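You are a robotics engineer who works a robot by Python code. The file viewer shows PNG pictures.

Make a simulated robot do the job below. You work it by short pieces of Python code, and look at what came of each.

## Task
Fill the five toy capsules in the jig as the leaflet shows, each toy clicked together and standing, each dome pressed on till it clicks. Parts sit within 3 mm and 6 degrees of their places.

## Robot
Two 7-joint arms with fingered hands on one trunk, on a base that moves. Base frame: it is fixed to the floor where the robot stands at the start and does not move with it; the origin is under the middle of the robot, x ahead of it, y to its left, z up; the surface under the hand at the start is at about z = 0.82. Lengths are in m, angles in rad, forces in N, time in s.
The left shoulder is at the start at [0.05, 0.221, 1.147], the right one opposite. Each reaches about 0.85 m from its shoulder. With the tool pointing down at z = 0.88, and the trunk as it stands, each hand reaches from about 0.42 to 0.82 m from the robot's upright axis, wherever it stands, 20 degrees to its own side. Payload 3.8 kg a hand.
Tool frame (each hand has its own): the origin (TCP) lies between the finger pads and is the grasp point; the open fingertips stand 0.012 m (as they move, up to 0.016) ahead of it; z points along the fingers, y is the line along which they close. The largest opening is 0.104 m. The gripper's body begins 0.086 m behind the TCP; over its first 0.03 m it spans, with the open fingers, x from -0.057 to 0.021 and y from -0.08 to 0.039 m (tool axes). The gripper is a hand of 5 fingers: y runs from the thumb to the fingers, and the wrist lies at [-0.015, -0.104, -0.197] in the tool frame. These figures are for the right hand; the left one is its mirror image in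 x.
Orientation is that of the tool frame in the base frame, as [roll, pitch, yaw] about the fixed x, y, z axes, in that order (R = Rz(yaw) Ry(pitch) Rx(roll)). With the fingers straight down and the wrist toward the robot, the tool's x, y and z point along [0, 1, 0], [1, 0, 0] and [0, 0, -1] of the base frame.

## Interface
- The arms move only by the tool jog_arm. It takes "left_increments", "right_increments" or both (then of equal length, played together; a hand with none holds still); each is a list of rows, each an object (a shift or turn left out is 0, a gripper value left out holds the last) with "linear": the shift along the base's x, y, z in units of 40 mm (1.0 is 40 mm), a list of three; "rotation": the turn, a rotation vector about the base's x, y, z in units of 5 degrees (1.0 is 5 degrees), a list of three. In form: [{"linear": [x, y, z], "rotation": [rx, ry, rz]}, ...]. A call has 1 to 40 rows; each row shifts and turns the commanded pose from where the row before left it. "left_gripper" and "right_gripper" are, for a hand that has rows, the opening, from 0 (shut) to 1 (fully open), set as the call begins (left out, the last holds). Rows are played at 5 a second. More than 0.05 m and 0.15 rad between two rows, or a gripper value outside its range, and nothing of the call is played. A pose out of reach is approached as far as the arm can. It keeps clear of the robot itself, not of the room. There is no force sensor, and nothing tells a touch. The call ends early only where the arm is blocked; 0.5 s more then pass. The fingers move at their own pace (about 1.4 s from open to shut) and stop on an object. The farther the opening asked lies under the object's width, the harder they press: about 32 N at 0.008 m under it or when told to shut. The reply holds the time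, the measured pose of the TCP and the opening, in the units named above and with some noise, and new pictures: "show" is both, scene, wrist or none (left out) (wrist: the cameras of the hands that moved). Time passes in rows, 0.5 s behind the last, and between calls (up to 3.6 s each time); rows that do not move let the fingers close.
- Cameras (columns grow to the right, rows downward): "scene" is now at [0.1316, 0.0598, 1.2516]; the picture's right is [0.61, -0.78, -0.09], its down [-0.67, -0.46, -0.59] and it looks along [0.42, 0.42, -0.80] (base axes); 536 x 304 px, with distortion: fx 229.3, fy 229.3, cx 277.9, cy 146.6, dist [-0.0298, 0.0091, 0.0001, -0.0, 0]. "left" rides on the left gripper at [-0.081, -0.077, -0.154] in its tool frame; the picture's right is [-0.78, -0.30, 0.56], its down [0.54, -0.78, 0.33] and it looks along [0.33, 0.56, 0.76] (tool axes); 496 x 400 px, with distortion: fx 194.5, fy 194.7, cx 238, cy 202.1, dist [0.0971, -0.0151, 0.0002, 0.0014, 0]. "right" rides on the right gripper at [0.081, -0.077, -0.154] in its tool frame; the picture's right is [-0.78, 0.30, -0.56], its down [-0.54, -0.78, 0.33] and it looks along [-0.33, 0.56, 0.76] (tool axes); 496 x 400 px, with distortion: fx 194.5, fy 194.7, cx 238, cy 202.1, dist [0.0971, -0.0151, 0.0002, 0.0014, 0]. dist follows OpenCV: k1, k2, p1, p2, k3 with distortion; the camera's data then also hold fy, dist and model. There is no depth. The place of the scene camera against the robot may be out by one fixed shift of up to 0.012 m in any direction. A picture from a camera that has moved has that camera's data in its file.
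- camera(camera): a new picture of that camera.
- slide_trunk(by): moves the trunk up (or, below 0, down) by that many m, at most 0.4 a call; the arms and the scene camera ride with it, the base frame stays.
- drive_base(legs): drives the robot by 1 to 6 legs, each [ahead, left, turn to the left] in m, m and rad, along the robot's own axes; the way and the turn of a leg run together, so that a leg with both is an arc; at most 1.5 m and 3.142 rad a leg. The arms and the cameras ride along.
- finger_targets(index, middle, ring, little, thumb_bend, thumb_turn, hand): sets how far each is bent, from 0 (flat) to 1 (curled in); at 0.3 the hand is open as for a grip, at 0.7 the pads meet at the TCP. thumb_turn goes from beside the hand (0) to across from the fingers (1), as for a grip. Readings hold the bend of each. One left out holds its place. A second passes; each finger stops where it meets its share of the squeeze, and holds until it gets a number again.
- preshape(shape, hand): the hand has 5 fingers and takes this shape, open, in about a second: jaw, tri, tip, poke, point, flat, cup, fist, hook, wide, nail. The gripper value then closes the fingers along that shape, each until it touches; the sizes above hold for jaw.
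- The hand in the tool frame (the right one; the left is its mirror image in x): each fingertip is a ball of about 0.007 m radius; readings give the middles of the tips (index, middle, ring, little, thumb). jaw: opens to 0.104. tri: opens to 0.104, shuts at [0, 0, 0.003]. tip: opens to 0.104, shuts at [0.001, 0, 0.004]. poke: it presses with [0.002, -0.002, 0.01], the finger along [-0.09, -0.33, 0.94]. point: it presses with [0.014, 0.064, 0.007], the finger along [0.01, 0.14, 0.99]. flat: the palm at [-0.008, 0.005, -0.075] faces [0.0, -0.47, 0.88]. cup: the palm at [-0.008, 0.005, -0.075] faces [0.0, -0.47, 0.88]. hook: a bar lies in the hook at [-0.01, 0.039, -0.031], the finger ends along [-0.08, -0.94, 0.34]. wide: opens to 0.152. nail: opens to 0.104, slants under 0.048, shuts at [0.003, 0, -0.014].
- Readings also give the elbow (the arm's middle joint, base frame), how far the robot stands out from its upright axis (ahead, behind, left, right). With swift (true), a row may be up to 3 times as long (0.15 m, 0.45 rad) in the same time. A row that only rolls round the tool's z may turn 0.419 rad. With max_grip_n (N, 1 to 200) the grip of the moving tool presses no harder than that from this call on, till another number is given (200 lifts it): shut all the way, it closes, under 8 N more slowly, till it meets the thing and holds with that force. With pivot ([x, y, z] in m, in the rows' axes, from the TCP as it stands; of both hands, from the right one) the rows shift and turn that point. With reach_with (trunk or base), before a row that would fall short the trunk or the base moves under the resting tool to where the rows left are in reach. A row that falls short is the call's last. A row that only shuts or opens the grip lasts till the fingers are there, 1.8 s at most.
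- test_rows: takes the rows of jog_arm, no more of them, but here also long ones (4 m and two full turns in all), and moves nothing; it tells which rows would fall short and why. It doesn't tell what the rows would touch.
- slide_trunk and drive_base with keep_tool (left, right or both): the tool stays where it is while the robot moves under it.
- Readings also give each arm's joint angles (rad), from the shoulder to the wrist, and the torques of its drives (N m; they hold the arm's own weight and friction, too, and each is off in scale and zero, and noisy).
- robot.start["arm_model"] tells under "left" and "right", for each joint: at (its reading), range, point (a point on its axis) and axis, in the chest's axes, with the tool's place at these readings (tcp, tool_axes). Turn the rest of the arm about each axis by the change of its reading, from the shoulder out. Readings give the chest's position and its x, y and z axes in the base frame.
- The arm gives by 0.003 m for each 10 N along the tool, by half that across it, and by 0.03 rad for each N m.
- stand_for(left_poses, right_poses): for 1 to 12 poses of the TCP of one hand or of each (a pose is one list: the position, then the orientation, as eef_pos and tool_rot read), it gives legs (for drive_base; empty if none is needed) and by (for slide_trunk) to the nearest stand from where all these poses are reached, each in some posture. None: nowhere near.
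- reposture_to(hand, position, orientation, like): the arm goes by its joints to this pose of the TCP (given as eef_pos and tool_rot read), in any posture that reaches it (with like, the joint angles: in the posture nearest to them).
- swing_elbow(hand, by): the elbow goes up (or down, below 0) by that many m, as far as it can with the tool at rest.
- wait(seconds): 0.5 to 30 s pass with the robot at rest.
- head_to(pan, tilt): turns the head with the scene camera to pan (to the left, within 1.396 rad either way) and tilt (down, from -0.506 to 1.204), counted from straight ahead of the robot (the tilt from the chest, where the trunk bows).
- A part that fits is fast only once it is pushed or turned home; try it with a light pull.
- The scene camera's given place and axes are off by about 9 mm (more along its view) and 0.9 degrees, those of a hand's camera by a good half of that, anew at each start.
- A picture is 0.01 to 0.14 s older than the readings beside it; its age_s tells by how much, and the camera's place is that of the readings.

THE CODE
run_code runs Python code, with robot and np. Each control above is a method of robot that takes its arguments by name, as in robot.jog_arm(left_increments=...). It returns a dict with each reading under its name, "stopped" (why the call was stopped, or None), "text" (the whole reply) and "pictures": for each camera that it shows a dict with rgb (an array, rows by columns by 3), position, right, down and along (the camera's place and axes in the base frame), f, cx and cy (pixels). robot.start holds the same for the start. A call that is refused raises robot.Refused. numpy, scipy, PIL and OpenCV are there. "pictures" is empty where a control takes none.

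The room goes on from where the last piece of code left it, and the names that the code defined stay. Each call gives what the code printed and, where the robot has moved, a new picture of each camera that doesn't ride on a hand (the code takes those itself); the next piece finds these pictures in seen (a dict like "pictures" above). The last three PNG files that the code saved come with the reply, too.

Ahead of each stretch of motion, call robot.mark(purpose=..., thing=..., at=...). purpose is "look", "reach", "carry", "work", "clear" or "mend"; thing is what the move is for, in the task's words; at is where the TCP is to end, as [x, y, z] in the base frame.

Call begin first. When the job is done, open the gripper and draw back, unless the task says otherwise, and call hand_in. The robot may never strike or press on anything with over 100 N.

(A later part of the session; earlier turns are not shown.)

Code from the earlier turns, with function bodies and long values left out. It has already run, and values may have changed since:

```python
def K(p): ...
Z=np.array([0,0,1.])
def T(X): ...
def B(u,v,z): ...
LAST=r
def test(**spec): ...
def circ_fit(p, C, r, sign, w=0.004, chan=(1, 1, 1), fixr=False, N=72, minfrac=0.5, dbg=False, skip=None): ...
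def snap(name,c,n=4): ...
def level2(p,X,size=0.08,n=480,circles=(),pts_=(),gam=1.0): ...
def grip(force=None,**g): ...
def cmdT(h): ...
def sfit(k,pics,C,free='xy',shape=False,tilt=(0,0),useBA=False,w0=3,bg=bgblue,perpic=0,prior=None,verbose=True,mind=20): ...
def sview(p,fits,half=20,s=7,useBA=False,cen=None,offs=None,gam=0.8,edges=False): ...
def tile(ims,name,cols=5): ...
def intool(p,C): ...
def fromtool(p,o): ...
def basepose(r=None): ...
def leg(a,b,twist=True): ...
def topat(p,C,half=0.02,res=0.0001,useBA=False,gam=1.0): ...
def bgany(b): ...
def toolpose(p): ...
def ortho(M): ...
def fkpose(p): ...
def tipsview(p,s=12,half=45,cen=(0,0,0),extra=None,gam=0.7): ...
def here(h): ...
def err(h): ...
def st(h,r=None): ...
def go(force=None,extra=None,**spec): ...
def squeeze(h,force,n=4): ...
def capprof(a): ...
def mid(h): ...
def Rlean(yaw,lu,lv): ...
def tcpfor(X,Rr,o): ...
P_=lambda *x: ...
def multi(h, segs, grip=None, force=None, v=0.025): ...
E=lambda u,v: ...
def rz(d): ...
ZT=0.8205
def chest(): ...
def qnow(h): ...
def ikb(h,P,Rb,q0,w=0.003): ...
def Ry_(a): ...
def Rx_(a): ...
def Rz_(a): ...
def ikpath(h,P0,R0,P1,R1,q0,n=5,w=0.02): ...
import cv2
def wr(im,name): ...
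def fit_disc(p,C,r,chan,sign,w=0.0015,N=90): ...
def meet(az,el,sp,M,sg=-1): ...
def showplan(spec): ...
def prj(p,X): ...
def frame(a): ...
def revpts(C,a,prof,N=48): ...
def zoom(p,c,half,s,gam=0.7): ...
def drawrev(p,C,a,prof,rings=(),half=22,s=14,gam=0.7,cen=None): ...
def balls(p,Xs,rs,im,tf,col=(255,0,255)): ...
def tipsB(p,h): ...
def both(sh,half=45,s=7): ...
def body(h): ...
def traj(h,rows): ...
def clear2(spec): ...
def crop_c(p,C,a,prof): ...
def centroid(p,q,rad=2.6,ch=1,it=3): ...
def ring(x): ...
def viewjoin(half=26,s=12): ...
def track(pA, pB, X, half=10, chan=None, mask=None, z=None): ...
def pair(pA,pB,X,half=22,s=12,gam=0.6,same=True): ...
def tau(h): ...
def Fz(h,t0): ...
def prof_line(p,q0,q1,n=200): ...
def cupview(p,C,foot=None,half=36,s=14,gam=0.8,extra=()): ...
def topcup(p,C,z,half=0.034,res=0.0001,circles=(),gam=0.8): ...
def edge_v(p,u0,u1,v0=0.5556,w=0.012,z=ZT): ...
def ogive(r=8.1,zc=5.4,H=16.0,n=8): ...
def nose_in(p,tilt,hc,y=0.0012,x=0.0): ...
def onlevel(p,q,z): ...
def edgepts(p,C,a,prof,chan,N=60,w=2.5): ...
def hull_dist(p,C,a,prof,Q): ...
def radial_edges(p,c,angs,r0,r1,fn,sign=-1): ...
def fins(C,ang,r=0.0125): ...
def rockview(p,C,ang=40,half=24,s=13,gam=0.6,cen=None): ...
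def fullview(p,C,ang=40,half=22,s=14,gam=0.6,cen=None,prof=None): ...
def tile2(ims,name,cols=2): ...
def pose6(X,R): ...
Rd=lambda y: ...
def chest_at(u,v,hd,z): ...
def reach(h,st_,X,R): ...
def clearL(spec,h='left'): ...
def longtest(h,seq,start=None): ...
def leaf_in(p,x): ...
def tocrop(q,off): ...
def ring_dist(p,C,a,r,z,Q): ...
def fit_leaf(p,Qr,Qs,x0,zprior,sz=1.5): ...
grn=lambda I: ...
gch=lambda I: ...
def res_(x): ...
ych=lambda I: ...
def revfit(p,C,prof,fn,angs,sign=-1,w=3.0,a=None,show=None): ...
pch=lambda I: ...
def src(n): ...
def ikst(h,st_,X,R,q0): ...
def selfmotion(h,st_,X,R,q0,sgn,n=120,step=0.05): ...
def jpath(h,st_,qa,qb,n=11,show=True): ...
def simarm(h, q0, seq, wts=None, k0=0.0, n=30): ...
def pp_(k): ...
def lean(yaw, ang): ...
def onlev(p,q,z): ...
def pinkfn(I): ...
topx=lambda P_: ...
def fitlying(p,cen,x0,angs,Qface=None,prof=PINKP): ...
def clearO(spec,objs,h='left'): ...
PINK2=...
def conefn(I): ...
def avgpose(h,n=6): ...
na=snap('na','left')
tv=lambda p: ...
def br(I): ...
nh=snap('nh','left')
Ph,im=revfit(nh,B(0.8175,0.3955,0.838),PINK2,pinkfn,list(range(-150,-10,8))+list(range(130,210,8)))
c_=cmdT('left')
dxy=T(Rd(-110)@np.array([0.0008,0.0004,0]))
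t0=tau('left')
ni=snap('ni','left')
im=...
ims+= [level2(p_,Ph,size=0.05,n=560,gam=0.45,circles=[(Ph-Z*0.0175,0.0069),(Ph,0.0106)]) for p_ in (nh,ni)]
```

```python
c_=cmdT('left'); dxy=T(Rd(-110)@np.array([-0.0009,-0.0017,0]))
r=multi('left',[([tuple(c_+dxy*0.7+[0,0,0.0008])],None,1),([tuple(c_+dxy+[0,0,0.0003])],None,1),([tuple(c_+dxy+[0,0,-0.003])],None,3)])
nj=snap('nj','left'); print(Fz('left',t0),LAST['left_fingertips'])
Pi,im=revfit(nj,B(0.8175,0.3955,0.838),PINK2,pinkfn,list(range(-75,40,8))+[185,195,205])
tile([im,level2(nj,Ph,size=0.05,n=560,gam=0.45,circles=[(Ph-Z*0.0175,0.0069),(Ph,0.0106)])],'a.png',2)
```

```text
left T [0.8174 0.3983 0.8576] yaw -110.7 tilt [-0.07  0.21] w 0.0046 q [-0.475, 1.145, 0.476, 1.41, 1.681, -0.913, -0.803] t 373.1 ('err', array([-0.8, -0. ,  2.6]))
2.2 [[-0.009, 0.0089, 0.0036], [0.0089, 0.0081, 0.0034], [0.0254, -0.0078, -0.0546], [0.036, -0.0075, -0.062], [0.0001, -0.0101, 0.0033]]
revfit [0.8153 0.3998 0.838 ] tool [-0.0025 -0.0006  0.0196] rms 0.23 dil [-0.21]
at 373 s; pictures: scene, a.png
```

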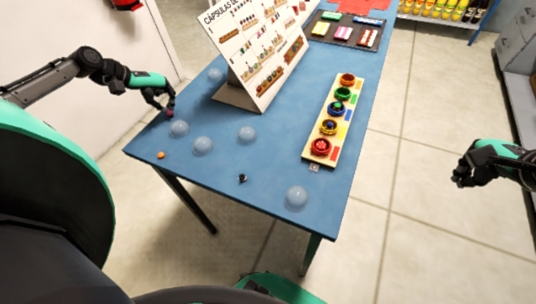

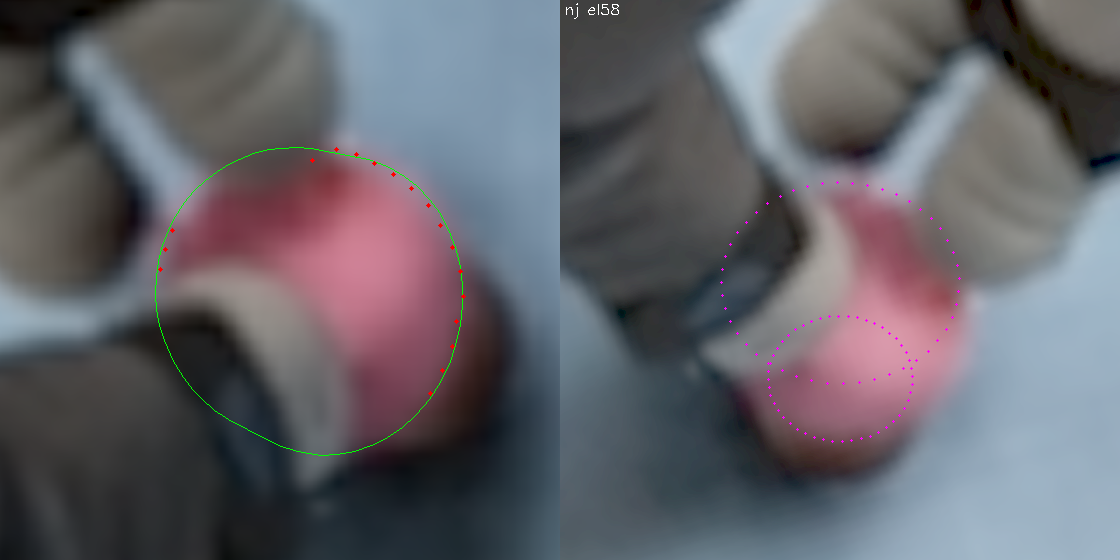

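```python
c_=cmdT('left')
r=go(left=dict(wps=[tuple(c_+[0,0,-0.004])],v=0.0015))
nk=snap('nk','left'); print(Fz('left',t0),LAST['left_fingertips'])
Pi,im=revfit(nk,B(0.816,0.3985,0.836),PINK2,pinkfn,list(range(-60,40,8))+[185,195,205])
tile([tv(ni),tv(nj),tv(nk),im,level2(nk,Pi,size=0.05,n=560,gam=0.45,circles=[(Pi-Z*0.0155,0.0069),(Pi,0.0106)])],'a.png',3)
```

```text
left T [0.8187 0.3964 0.8565] yaw -110.6 tilt [0.09 0.03] w 0.0049 q [-0.466, 1.145, 0.466, 1.403, 1.684, -0.911, -0.808] t 374.3 ('err', array([ 0.5, -1.9,  5.5]))
5.0 [[-0.009, 0.0089, 0.0036], [0.0089, 0.0081, 0.0034], [0.0254, -0.0078, -0.0546], [0.036, -0.0075, -0.062], [0.0001, -0.0101, 0.0033]]
revfit [0.8168 0.3974 0.836 ] tool [-0.0021 -0.0002  0.0205] rms 0.16 dil [-0.01]
at 374 s; pictures: scene, a.png
```

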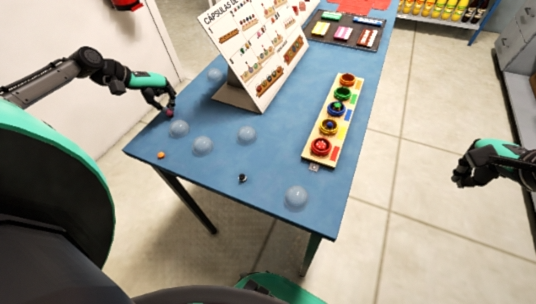

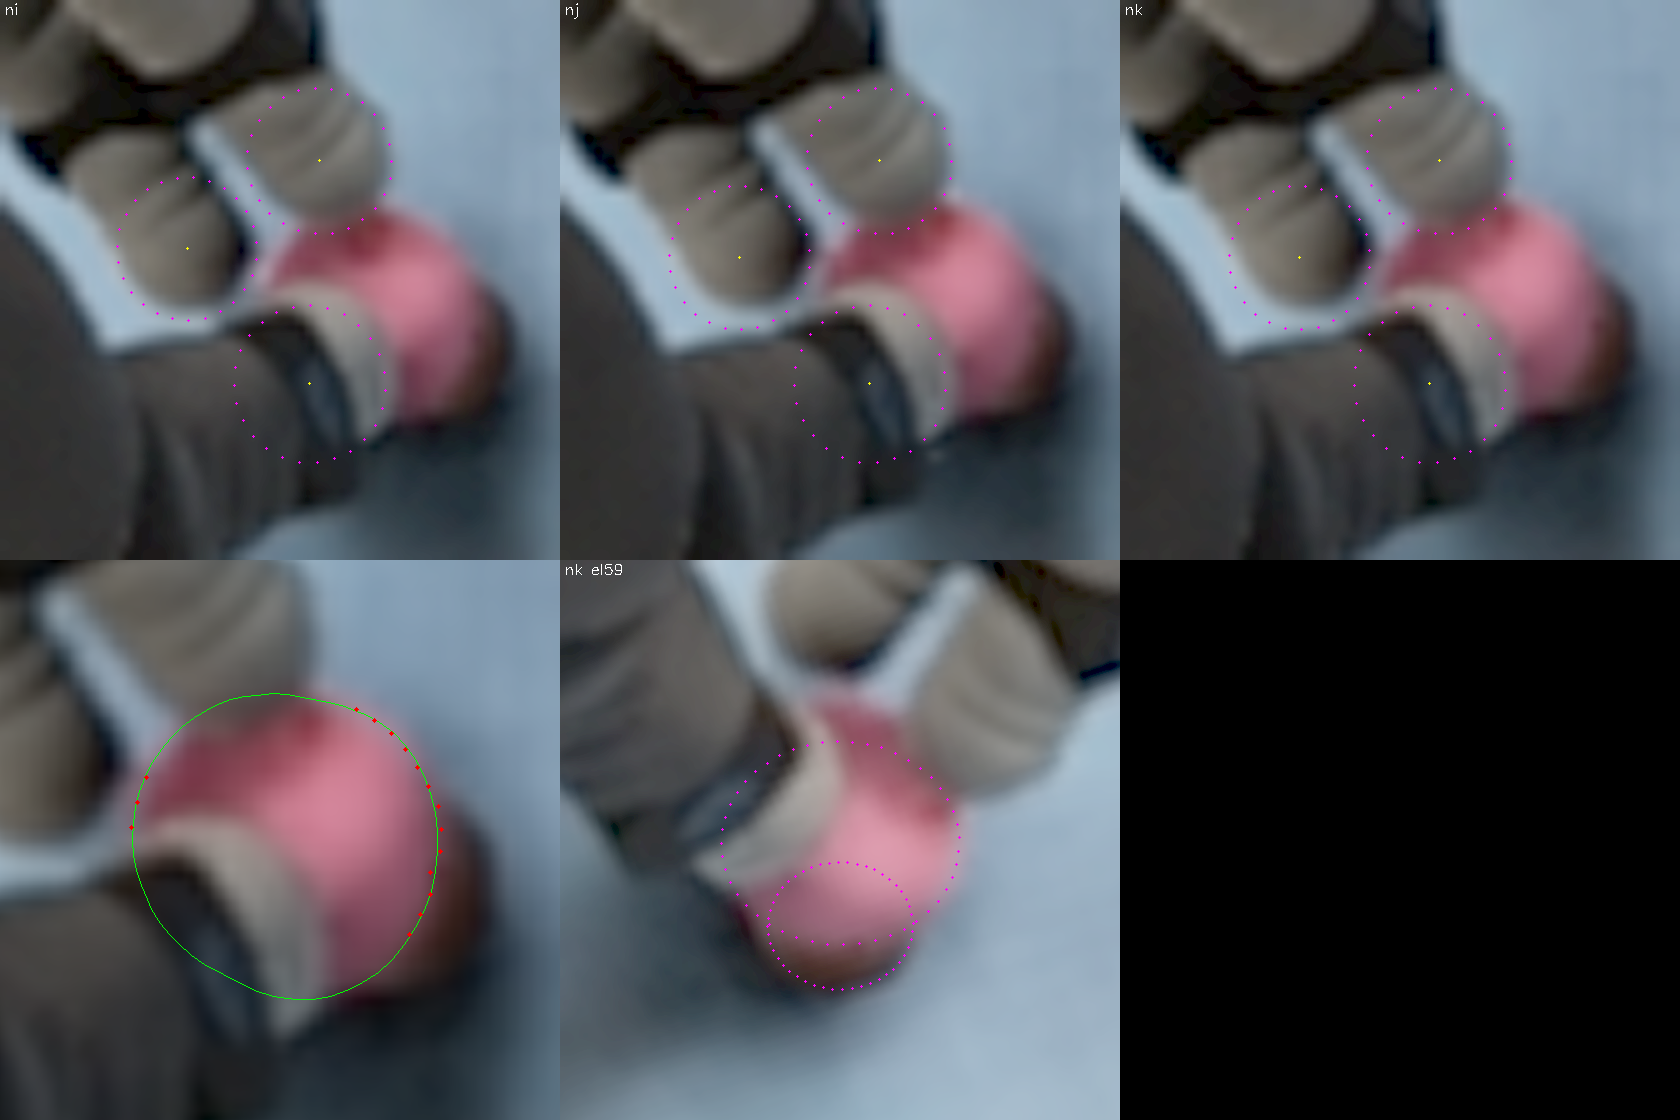

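```python
c_=cmdT('left')
r=go(left=dict(wps=[tuple(c_+[0,0,-0.007])],v=0.002))
nl=snap('nl','left'); print(Fz('left',t0),LAST['left_fingertips'])
Pi,im=revfit(nl,B(0.8168,0.3974,0.836),PINK2,pinkfn,list(range(-60,40,8))+[185,195,205])
print('d3',track(nk,nl,B(0.753,0.43,ZT+0.004),half=30))
tile([tv(nk),tv(nl),level2(nl,Pi,size=0.05,n=560,gam=0.45,circles=[(Pi-Z*0.0155,0.0069),(Pi,0.0106)])],'a.png',3)
```

```text
left T [0.8175 0.3959 0.8558] yaw -110.6 tilt [ 0.11 -0.38] w 0.0019 q [-0.45, 1.145, 0.45, 1.395, 1.686, -0.902, -0.815] t 376.0 ('err', array([-0.7, -2.4, 11.8]))
15.3 [[-0.0078, 0.0086, 0.0042], [0.0086, 0.0087, 0.0046], [0.0254, -0.0078, -0.0546], [0.036, -0.0075, -0.062], [0.0011, -0.0099, 0.0033]]
revfit [0.8155 0.3966 0.836 ] tool [-0.0022 -0.0001  0.0197] rms 0.26 dil [-0.04]
d3 (array([-0.88,  0.13]), np.float64(0.0))
at 376 s; pictures: scene, a.png
```

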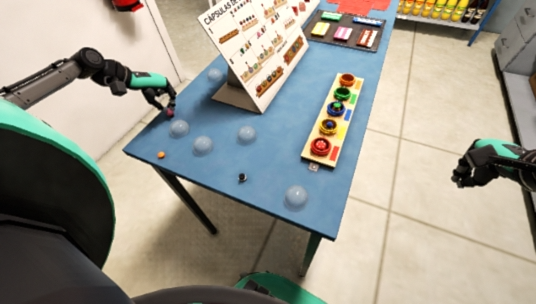

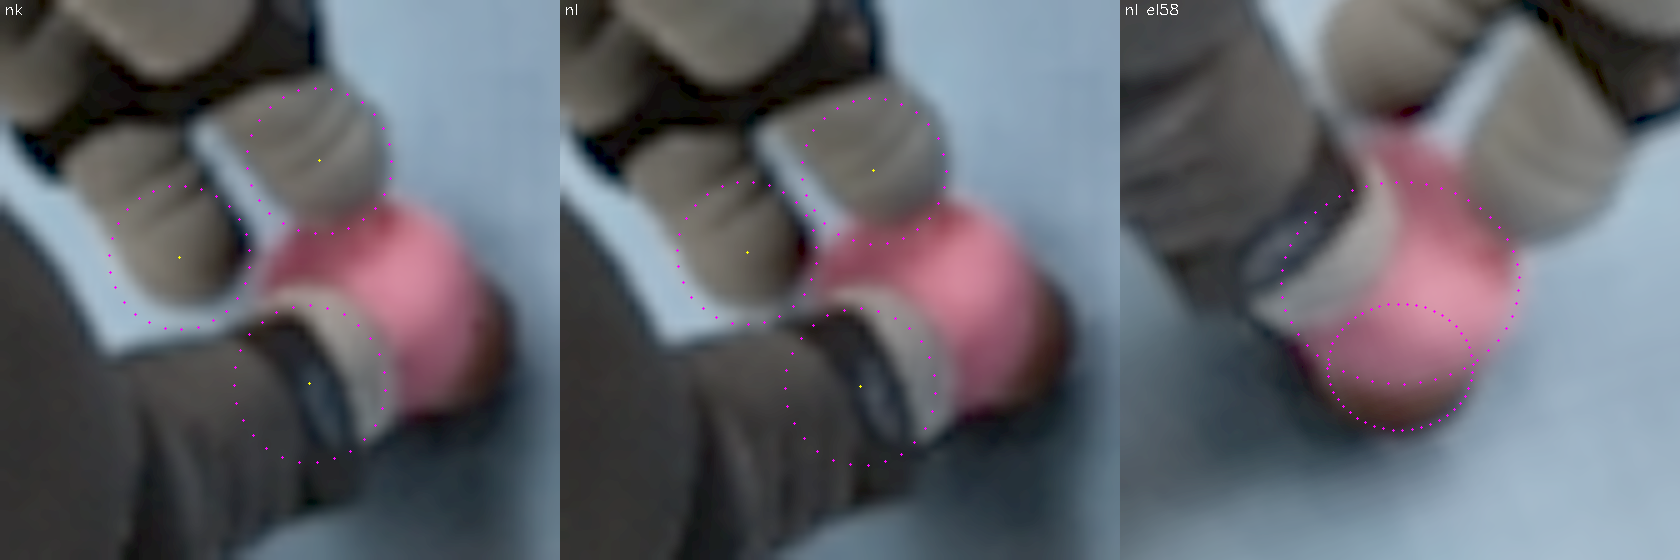

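```python
robot.mark(purpose='reach',thing='ice cream toy',at=list(B(0.8165,0.397,0.848)))
c_=cmdT('left')
r=go(left=dict(wps=[(c_[0],c_[1],0.8605)],v=0.005))
r=grip(left=0.28)
nm=snap('nm','left')
Pm,im=revfit(nm,B(0.8165,0.397,0.836),PINK2,pinkfn,list(range(-150,30,8))+list(range(140,210,8)))
tile([im,level2(nm,Pm,size=0.05,n=560,gam=0.5,circles=[(Pm-Z*0.0155,0.0069)]),level2(nh,Ph,size=0.05,n=560,gam=0.5,circles=[(Ph-Z*0.0175,0.0069)])],'a.png',3)
```

```text
left T [0.8178 0.3987 0.8609] yaw -110.6 tilt [-0.07  0.07] w 0.0023 q [-0.483, 1.14, 0.497, 1.421, 1.67, -0.927, -0.796] t 377.8 ('err', array([-0.4,  0.4,  0.4]))
left T [0.8178 0.3986 0.8609] yaw -110.6 tilt [-0.08  0.08] w 0.0289 q [-0.483, 1.14, 0.497, 1.421, 1.672, -0.927, -0.796] t 378.7 ('err', array([-0.4,  0.3,  0.4]))
   tips [[-0.0086, 0.0227, 0.0042], [0.0083, 0.0229, 0.0042], [0.0001, -0.0225, 0.0032]]
revfit [0.8137 0.3978 0.836 ] tool [-0.0035  0.0022  0.0249] rms 0.72 dil [-0.16]
at 379 s; pictures: scene, a.png
```

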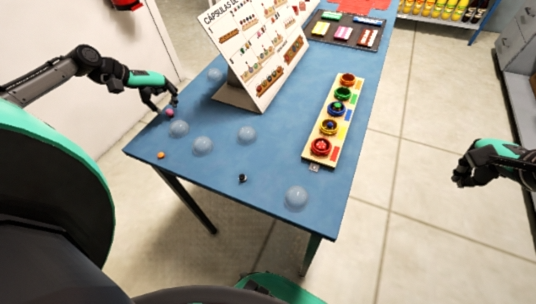

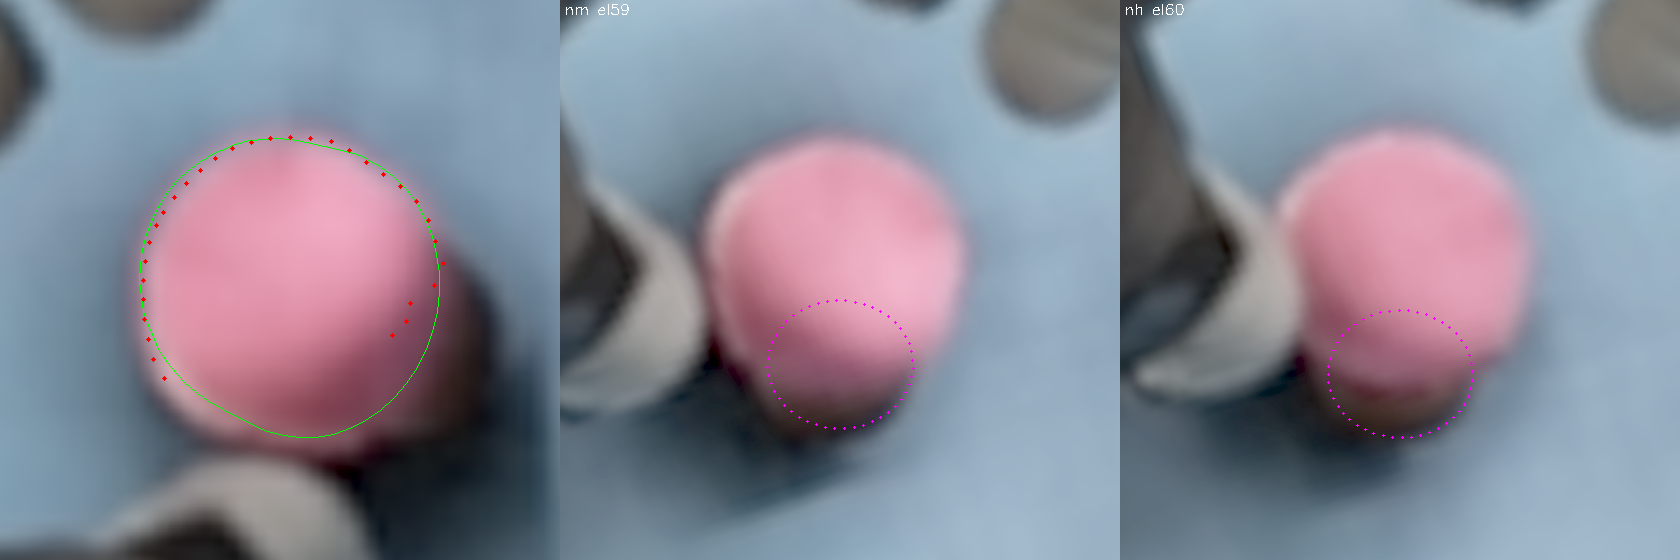

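```python
Pm,im=revfit(nm,Pm,PINK2,pinkfn,list(range(-150,-10,8))+list(range(100,210,8)))
o=intool(nm,Pm); c_=cmdT('left'); dxy=T(Rd(-110)@np.array([o[0],o[1]-0.0003-0.001,0]))
r=go(left=dict(wps=[tuple(c_+dxy+[0,0,-0.003]),(c_[0]+dxy[0],c_[1]+dxy[1],0.8475)],v=0.005,blend=0.004))
nn=snap('nn','left')
Pn,im=revfit(nn,Pm,PINK2,pinkfn,list(range(-150,-10,8))+list(range(130,210,8)))
tile([im,tv(nn),tv(na)],'a.png',3)
```

```text
revfit [0.814  0.3987 0.836 ] tool [-0.0035  0.0013  0.0249] rms 0.31 dil [0.38]
left T [0.8146 0.4001 0.847 ] yaw -110.7 tilt [0.05 0.27] w 0.0292 q [-0.463, 1.127, 0.456, 1.412, 1.669, -0.902, -0.806] t 379.8 ('err', array([-0.3,  0.6, -0.5]))
revfit [0.8134 0.4006 0.836 ] tool [-0.0013  0.      0.011 ] rms 0.24 dil [0.16]
at 380 s; pictures: scene, a.png
```

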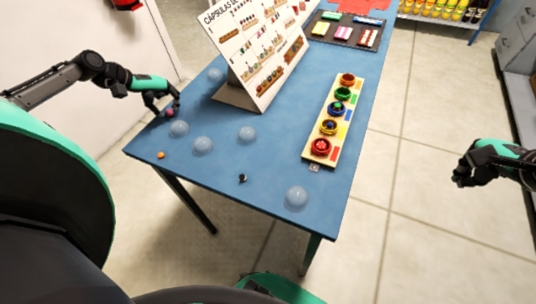

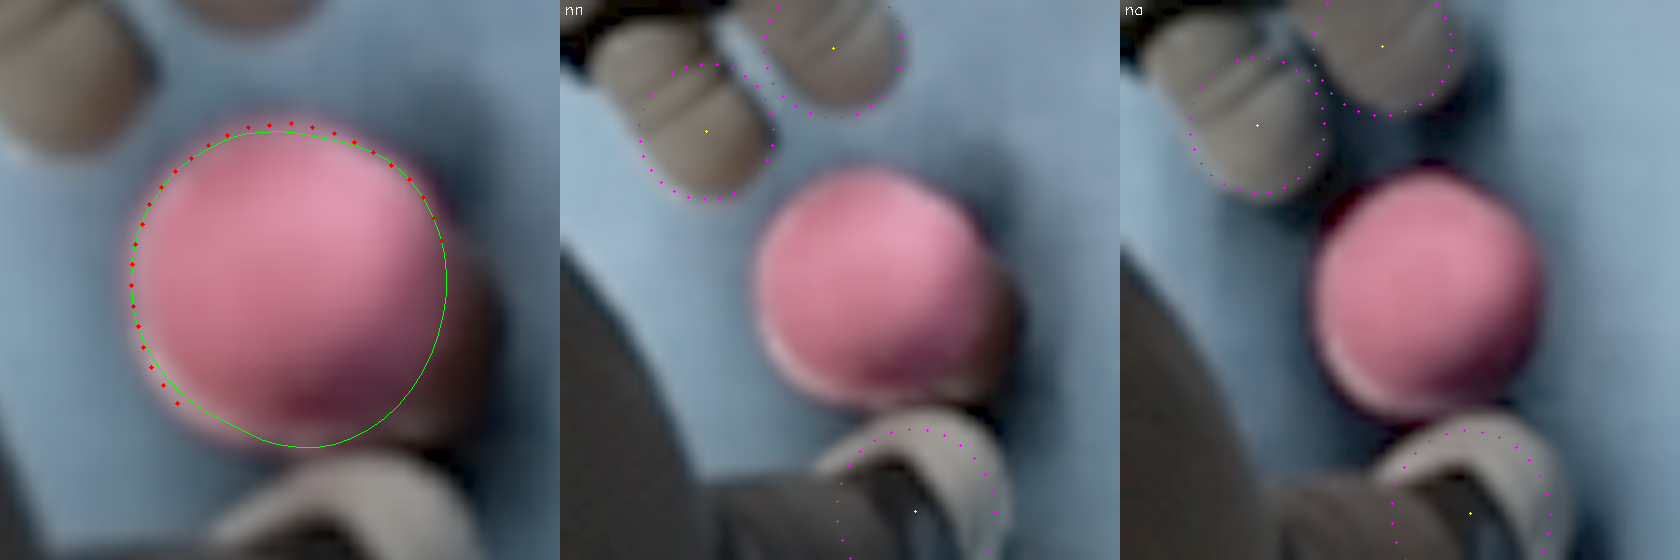

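```python
c_=cmdT('left'); dxy=T(Rd(-110)@np.array([-0.0008,0,0]))
r=go(left=dict(wps=[tuple(c_+dxy+[0,0,0.0003])],v=0.002))
r=grip(force=2,left=0.0)
no=snap('no','left')
robot.mark(purpose='work',thing='ice cream toy',at=list(B(0.814,0.40,0.858)))
c_=cmdT('left')
r=go(left=dict(wps=[tuple(c_+[0,0,0.010])],v=0.004))
np_=snap('np','left')
tile([tv(nn),tv(no),tv(np_)],'a.png',3)
im,tf=zoom(snap('snp','scene'),(168,112),16,30,0.7); wr(im,'b.png')
```

```text
left T [0.8136 0.3993 0.8485] yaw -110.7 tilt [-0.05  0.22] w 0.0292 q [-0.469, 1.126, 0.464, 1.419, 1.663, -0.902, -0.801] t 380.3 ('err', array([-0.6, -0.5,  0.7]))
left T [0.8135 0.3991 0.8487] yaw -110.7 tilt [-0.03  0.24] w 0.0168 q [-0.469, 1.127, 0.463, 1.419, 1.663, -0.904, -0.801] t 381.5 ('err', array([-0.6, -0.7,  0.9]))
   tips [[-0.0073, 0.0135, 0.0039], [0.0082, 0.0162, 0.0044], [-0.0004, -0.0149, 0.0028]]
left T [0.8131 0.3994 0.8588] yaw -110.6 tilt [-0.08  0.13] w 0.0158 q [-0.489, 1.129, 0.499, 1.438, 1.656, -0.922, -0.784] t 382.6 ('err', array([-1.1, -0.4,  1. ]))
at 383 s; pictures: scene, a.png, b.png
```

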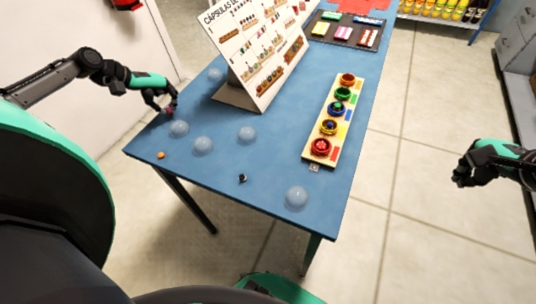

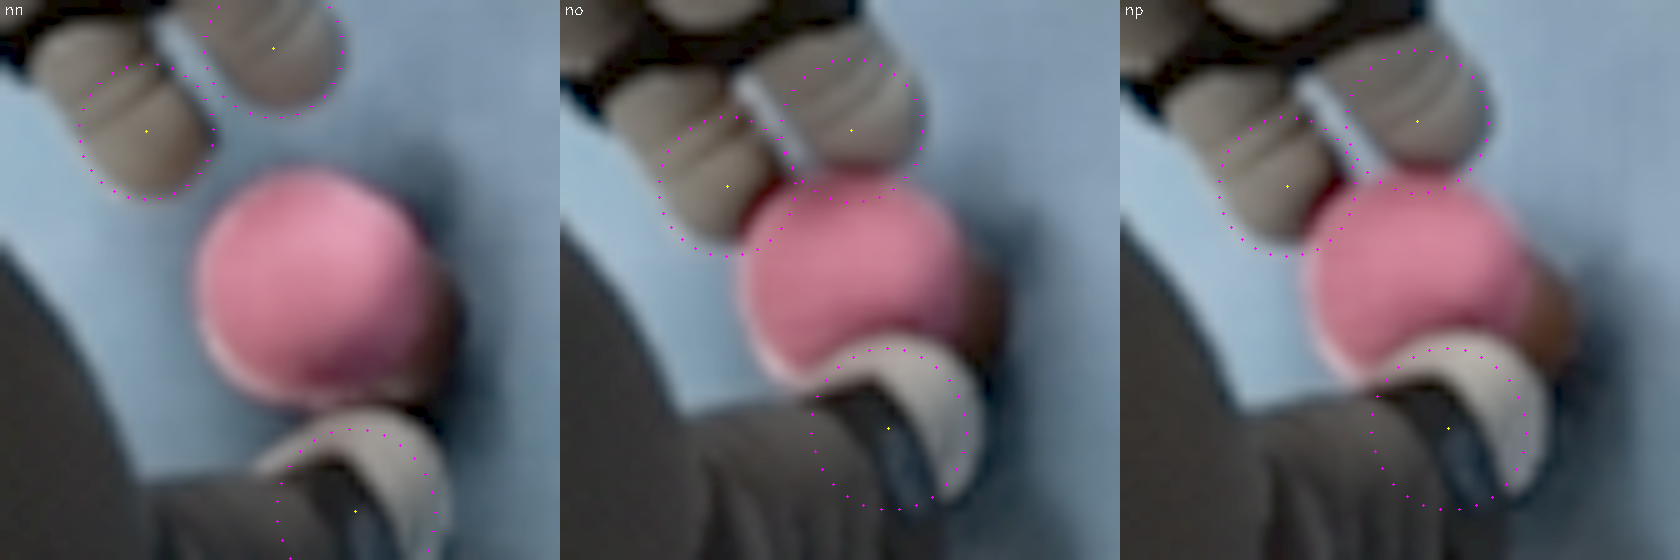

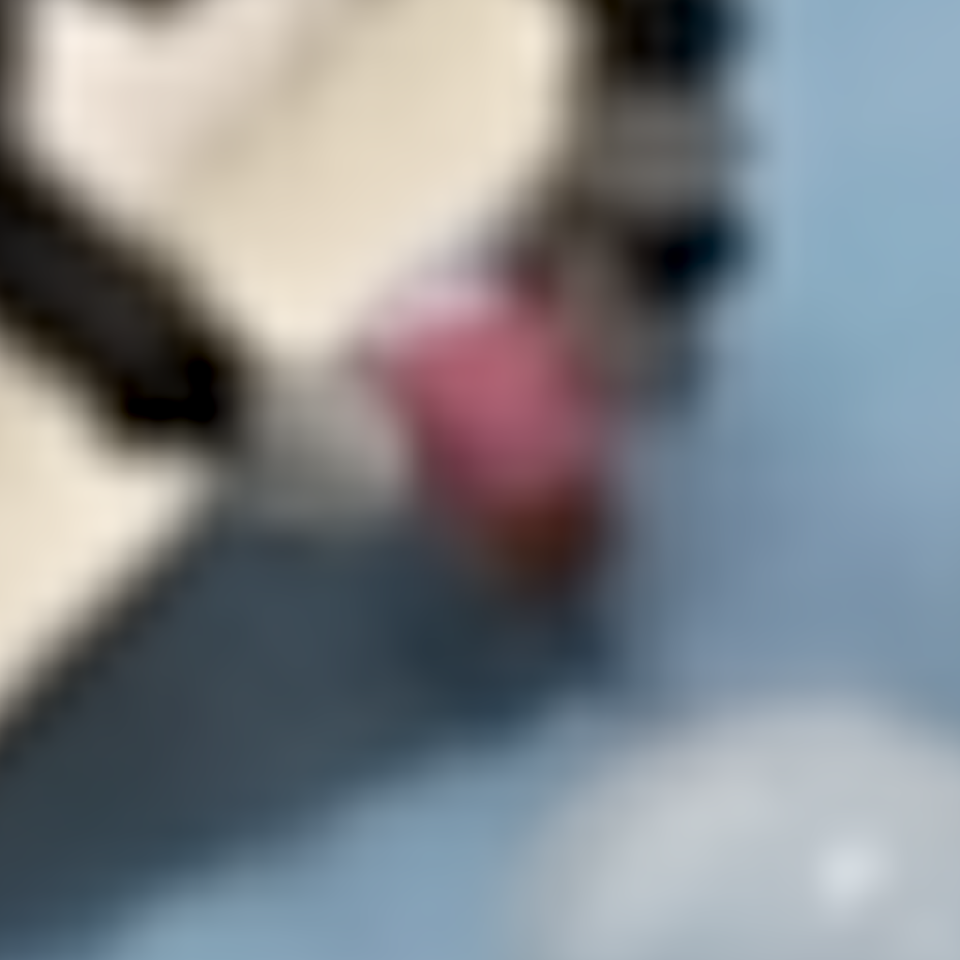

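```python
Nn=tuple(basepose())+(LAST['chest position'][2],)
spec=dict(left=dict(wps=[(0.81,0.40,0.897),(0.46,0.39,0.90),(0.40,0.20,0.90),(0.356,0.129,0.897)],yaw=-100,v=0.028,blend=0.09))
test(**spec); clearL(spec)
o=simarm('left',LAST['left_joint angles'],[(Nn,cmdT('left'),Rd(-110))]+[(Nn,w_,Rd(y_)) for w_,y_ in zip(spec['left']['wps'],(-110,-105,-102,-100))]+[(Nn,(0.351,0.127,0.866),Rd(-100))],k0=0.01)
np.set_printoptions(precision=3); print(o[14::15].round(2))
longtest('left',[((0.81,0.40,0.897),-110),((0.46,0.39,0.90),-105),((0.40,0.2,0.9),-102),((0.351,0.127,0.897),-100),((0.351,0.122,0.86),-100)])
showplan(spec)
```

```text
27 rows: ['every row is in reach']
leaflet clearance mm [168, 164, 153, 136, 117, 98, 80, 65, 53, 46, 46, 51, 62, 76, 93, 107, 114, 117, 119, 125, 132, 139, 146, 155, 165, 177, 185, 189]
[[-0.53  1.12  0.58  1.5   1.62 -0.96 -0.72  0.    0.76  0.8   1.11]
 [-0.54  1.12  0.65  1.53  1.6  -1.   -0.68  0.    0.76  0.81  1.12]
 [-0.59  1.14  0.48  2.05  1.14 -0.89  0.05  0.    0.76  0.81  1.12]
 [ 0.17  1.03 -0.37  2.25  0.63 -1.18  0.63  0.    0.73  0.72  1.06]
 [ 0.53  0.74 -0.54  1.89  0.58 -1.26  0.5   0.    0.66  0.65  1.03]
 [ 0.81  0.5  -0.64  1.44  0.54 -1.21  0.38  0.    0.6   0.58  1.04]
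 [ 0.92  0.38 -0.67  1.22  0.51 -1.16  0.36  0.    0.56  0.56  1.05]
 [ 1.05  0.24 -0.69  0.94  0.49 -1.07  0.33  0.    0.52  0.53  1.08]
 [ 1.04  0.22 -0.7   0.9   0.49 -1.03  0.32  0.    0.51  0.53  1.08]
 [ 1.04  0.2  -0.71  0.84  0.48 -0.99  0.32  0.    0.51  0.53  1.07]]
every row is in reach
leaflet [148, 46, 117, 152, 175]
left
[[-1.7, 0.0, 7.1, 0.1], [-6.3, -0.1, 14.0, 0.3], [-15.1, -0.3, 13.2, 0.4], [-22.4, -0.6, 5.2, 0.4], [-26.8, -0.8, 0.3, 0.4], [-26.9, -0.8, 0.2, 0.4], [-26.9, -0.8, 0.2, 0.4], [-26.9, -0.8, 0.2, 0.4], [-26.9, -0.8, 0.2, 0.4], [-26.9, -0.8, 0.2, 0.4], [-26.9, -0.8, 0.2, 0.4], [-26.9, -0.8, 0.2, 0.4], [-26.9, -0.8, 0.2, 0.4], [-26.8, -0.9, 0.2, 0.4], [-23.1, -5.8, 0.2, 0.4], [-17.4, -13.3, 0.1, 0.4], [-11.7, -20.8, 0.0, 0.4], [-8.2, -25.6, 0.0, 0.4], [-8.1, -25.6, 0.0, 0.4], [-8.1, -25.6, 0.0, 0.4], [-8.1, -25.6, 0.0, 0.4], [-8.6, -25.4, -0.1, 0.4], [-10.4, -24.6, -0.4, 0.4], [-12.2, -23.7, -0.7, 0.4], [-13.9, -23.0, -0.9, 0.4], [-9.9, -16.0, -0.7, 0.3], [-4.2, -6.9, -0.3, 0.1]]
at 383 s; pictures: scene
```

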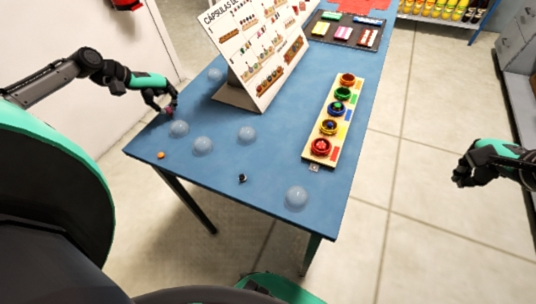

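```python
robot.mark(purpose='carry',thing='ice cream toy',at=list(B(0.351,0.127,0.867)))
spec['left']['v']=0.024
r=go(**spec)
q1=snap('q1','left')
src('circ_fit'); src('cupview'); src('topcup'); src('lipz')
im,tf=zoom(q1,prj(q1,B(0.351,0.127,0.857))[0],50,10,0.7); wr(im,'a.png'); tile([tv(np_),tv(q1)],'b.png',2)
```

```text
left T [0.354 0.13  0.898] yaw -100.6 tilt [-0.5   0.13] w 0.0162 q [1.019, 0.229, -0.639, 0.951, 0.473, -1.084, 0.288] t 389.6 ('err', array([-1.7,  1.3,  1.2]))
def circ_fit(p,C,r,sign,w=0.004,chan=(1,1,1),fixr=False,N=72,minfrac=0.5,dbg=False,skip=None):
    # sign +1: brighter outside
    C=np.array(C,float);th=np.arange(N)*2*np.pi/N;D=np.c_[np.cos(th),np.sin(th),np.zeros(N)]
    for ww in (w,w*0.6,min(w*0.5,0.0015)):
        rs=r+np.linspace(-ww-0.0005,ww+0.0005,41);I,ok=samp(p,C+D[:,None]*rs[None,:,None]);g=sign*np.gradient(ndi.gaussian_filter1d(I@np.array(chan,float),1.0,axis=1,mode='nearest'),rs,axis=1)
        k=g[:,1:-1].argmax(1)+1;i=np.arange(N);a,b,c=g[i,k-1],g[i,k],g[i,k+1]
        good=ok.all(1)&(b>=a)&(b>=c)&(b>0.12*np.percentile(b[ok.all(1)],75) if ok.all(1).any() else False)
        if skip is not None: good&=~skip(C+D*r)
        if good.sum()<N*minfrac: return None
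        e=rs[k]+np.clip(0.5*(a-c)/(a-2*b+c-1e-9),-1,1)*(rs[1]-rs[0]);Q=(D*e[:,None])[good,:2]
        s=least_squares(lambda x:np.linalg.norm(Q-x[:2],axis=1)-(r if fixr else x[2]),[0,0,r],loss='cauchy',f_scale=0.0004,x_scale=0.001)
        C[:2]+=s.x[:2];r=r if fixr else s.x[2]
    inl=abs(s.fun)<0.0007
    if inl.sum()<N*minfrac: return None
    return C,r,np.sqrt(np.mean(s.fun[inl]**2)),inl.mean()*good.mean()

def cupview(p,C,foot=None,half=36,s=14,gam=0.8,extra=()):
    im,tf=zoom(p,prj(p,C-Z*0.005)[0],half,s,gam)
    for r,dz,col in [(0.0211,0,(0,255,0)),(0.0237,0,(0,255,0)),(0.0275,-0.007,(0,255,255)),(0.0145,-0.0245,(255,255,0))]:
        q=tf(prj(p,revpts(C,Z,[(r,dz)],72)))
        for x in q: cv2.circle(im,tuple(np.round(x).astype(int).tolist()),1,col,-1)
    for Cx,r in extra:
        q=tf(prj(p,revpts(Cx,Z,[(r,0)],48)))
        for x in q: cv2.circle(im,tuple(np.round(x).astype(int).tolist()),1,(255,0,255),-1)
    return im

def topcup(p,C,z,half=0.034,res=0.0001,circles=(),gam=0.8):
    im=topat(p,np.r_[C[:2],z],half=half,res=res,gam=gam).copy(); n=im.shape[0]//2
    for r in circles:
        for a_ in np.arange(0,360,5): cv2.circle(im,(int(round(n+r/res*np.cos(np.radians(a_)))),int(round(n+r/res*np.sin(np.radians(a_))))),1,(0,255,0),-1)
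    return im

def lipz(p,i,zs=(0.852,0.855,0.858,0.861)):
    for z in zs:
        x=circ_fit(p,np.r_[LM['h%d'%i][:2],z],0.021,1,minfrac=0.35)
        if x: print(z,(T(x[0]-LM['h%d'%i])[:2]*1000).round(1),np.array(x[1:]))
at 390 s; pictures: scene, a.png, b.png
```

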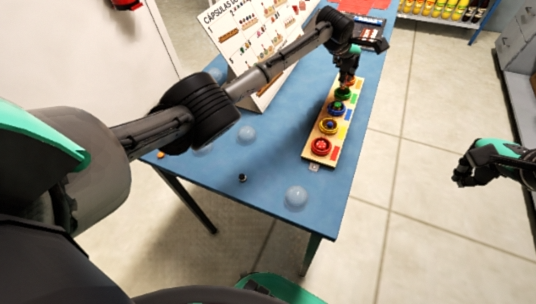

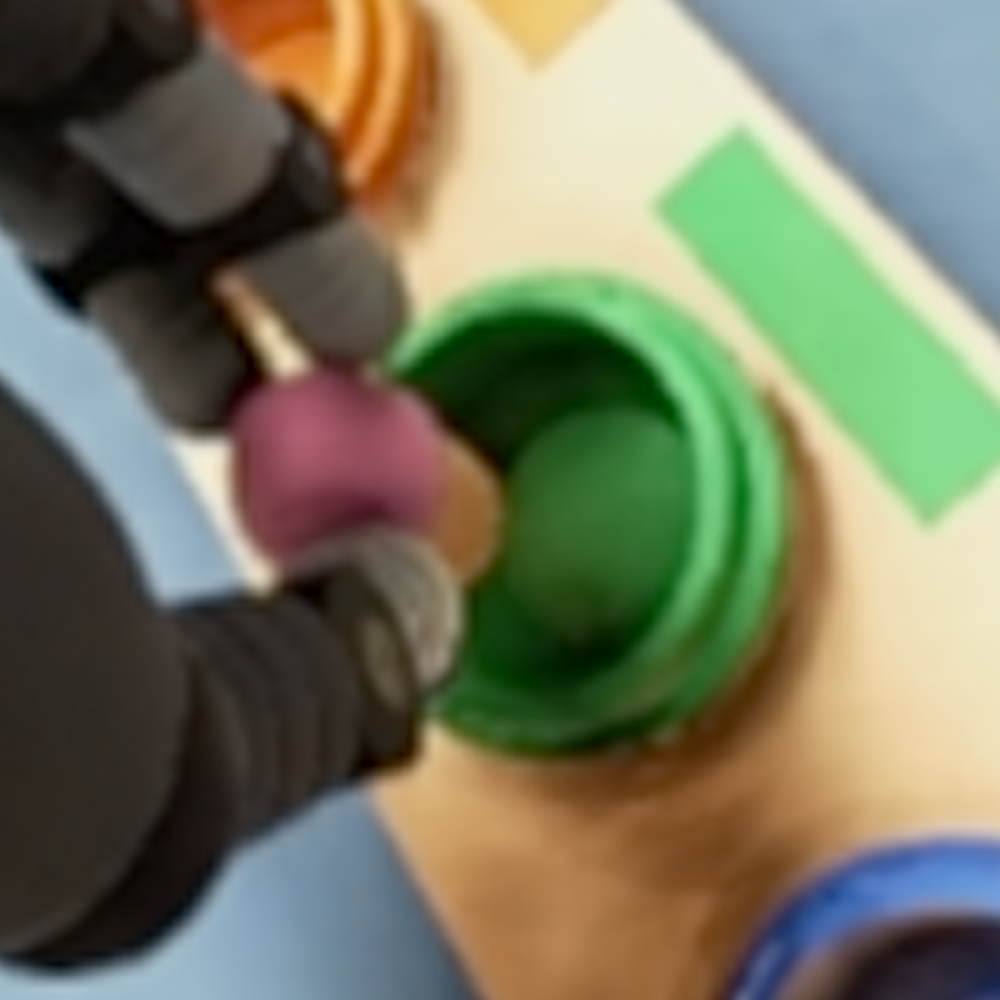

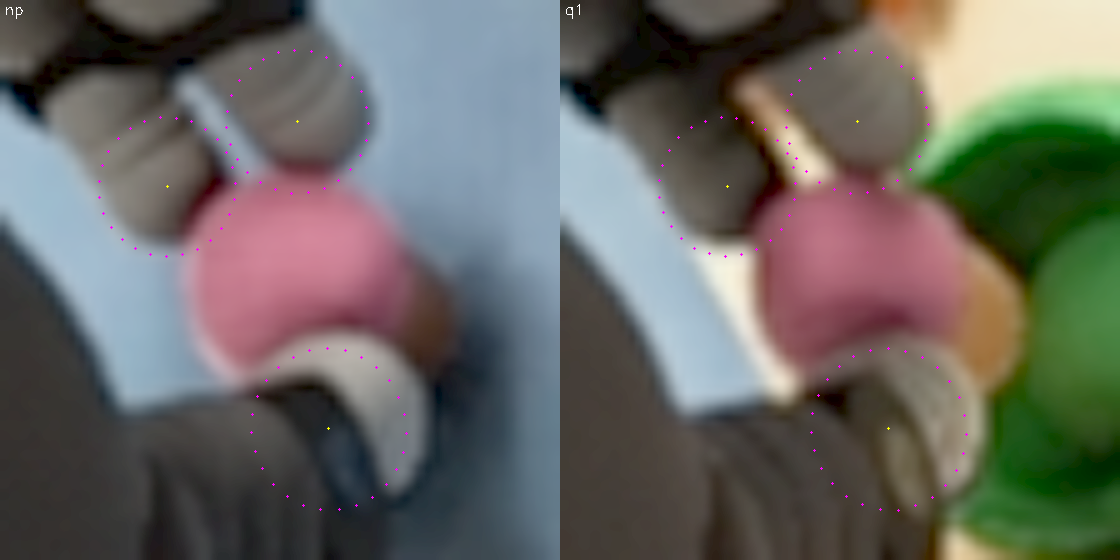

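```python
def fitcup(p,C0,chan_out,chan_in=(1,1,1),skipfn=None,minfrac=0.35):
    a=circ_fit(p,np.r_[C0[:2],0.850],0.0275,1,w=0.004,chan=chan_out,minfrac=minfrac,skip=skipfn)
    Cc_=a[0] if a else C0
    b=circ_fit(p,np.r_[Cc_[:2],0.857],0.0211,1,w=0.0025,chan=chan_in,minfrac=minfrac,skip=skipfn)
    for nm,x in (('shoulder',a),('lip',b)):
        if x: print(nm,T(x[0]).round(4),np.round(x[1:],4),'tool',intool(p,x[0]).round(4))
    return a,b
np.set_printoptions(precision=4)
a,b=fitcup(q1,B(0.350,0.128,0.85),(1,-0.5,0.3))
Cg=np.r_[(a[0][:2]+b[0][:2])/2,0.857]
Pq,im1=revfit(q1,fromtool(q1,np.array([0.0003,0.001,0.0130])),PINK2,lambda I:I[...,0]-I[...,1],list(range(-70,-30,8))+list(range(135,200,8))+[240,250])
Fq,im2=revfit(q1,fromtool(q1,np.array([0.0003,0.001,0.0285])),[(0.0069,0),(0.009,0.0125)],lambda I:I[...,0],list(range(-50,60,7)))
tile([cv2.resize(cupview(q1,Cg),(560,560)),im1,im2],'a.png',3)
```

```text
shoulder [0.3485 0.1281 0.85  ] [0.0272 0.0003 0.5833] tool [-0.0049  0.0033  0.0483]
lip [0.3494 0.1277 0.857 ] [0.0214 0.0001 0.6389] tool [-0.0039  0.0035  0.0413]
revfit [0.3546 0.1299 0.8852] tool [0.0006 0.0003 0.013 ] rms 0.42 dil [0.75]
revfit [0.3537 0.1303 0.8697] tool [-0.0004  0.0001  0.0285] rms 0.24 dil []
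at 390 s; pictures: a.png
```

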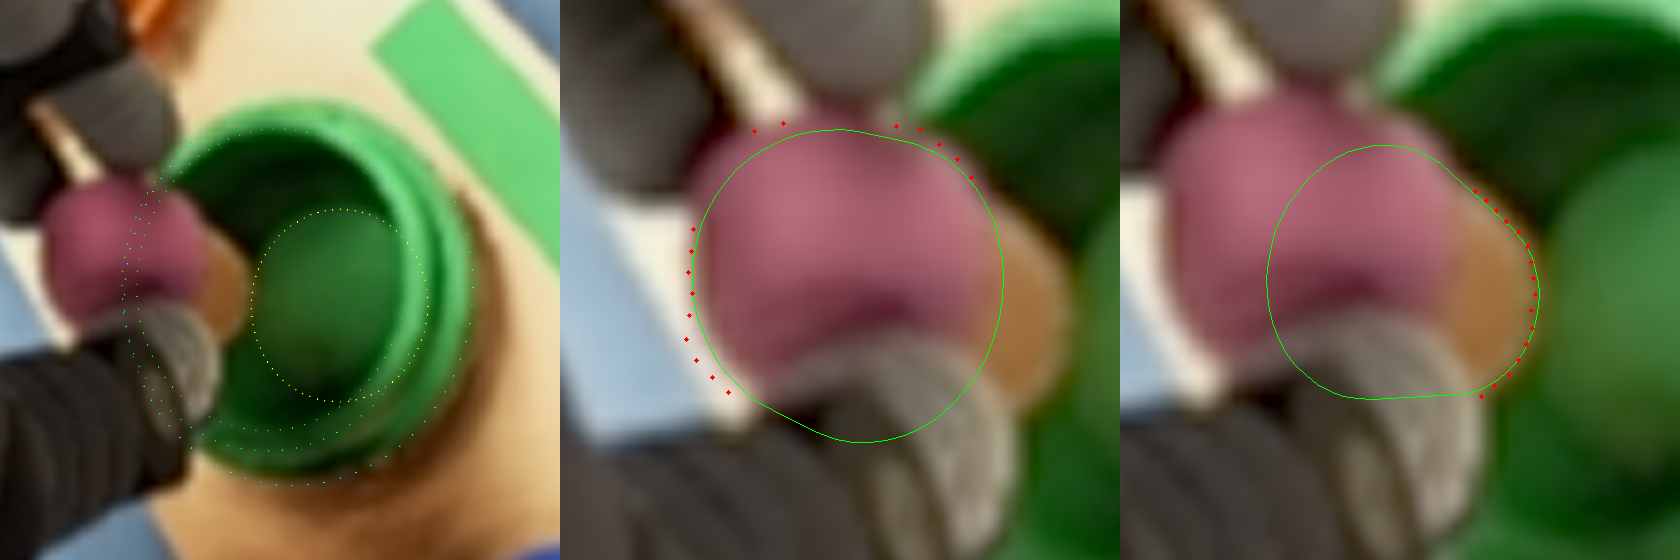

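```python
c_=cmdT('left'); d=np.array([-0.0049,-0.0023,0]); t0=tau('left')
r=go(left=dict(wps=[tuple(c_+d+[0,0,-0.008]),(c_[0]+d[0],c_[1]+d[1],0.868)],v=0.006,blend=0.01))
q2=snap('q2','left'); print(Fz('left',t0)); t0=tau('left')
a,b=fitcup(q2,Cg,(1,-0.5,0.3),minfrac=0.3)
Fq,im2=revfit(q2,fromtool(q2,np.array([-0.0004,0.0001,0.0285])),[(0.0069,0),(0.009,0.0125)],lambda I:I[...,0],list(range(-50,60,7)))
tile([cv2.resize(cupview(q2,np.r_[(a[0][:2]+b[0][:2])/2,0.857]),(900,900)),cv2.resize(im2,(900,900))],'a.png',2)
```

```text
left T [0.3496 0.1265 0.8673] yaw -100.7 tilt [-0.45  0.12] w 0.0162 q [1.012, 0.192, -0.646, 0.857, 0.459, -1.0, 0.276] t 391.5 ('err', array([-1.5, -0.2, -0.7]))
-0.3
shoulder [0.3478 0.1284 0.85  ] [0.0276 0.0004 0.5417] tool [-0.002  -0.0016  0.0173]
lip [0.3486 0.1283 0.857 ] [0.0219 0.0003 0.4583] tool [-0.0012 -0.0016  0.0103]
revfit [0.3489 0.1265 0.8388] tool [-0.0005  0.0001  0.0285] rms 0.18 dil []
at 392 s; pictures: scene, a.png
```

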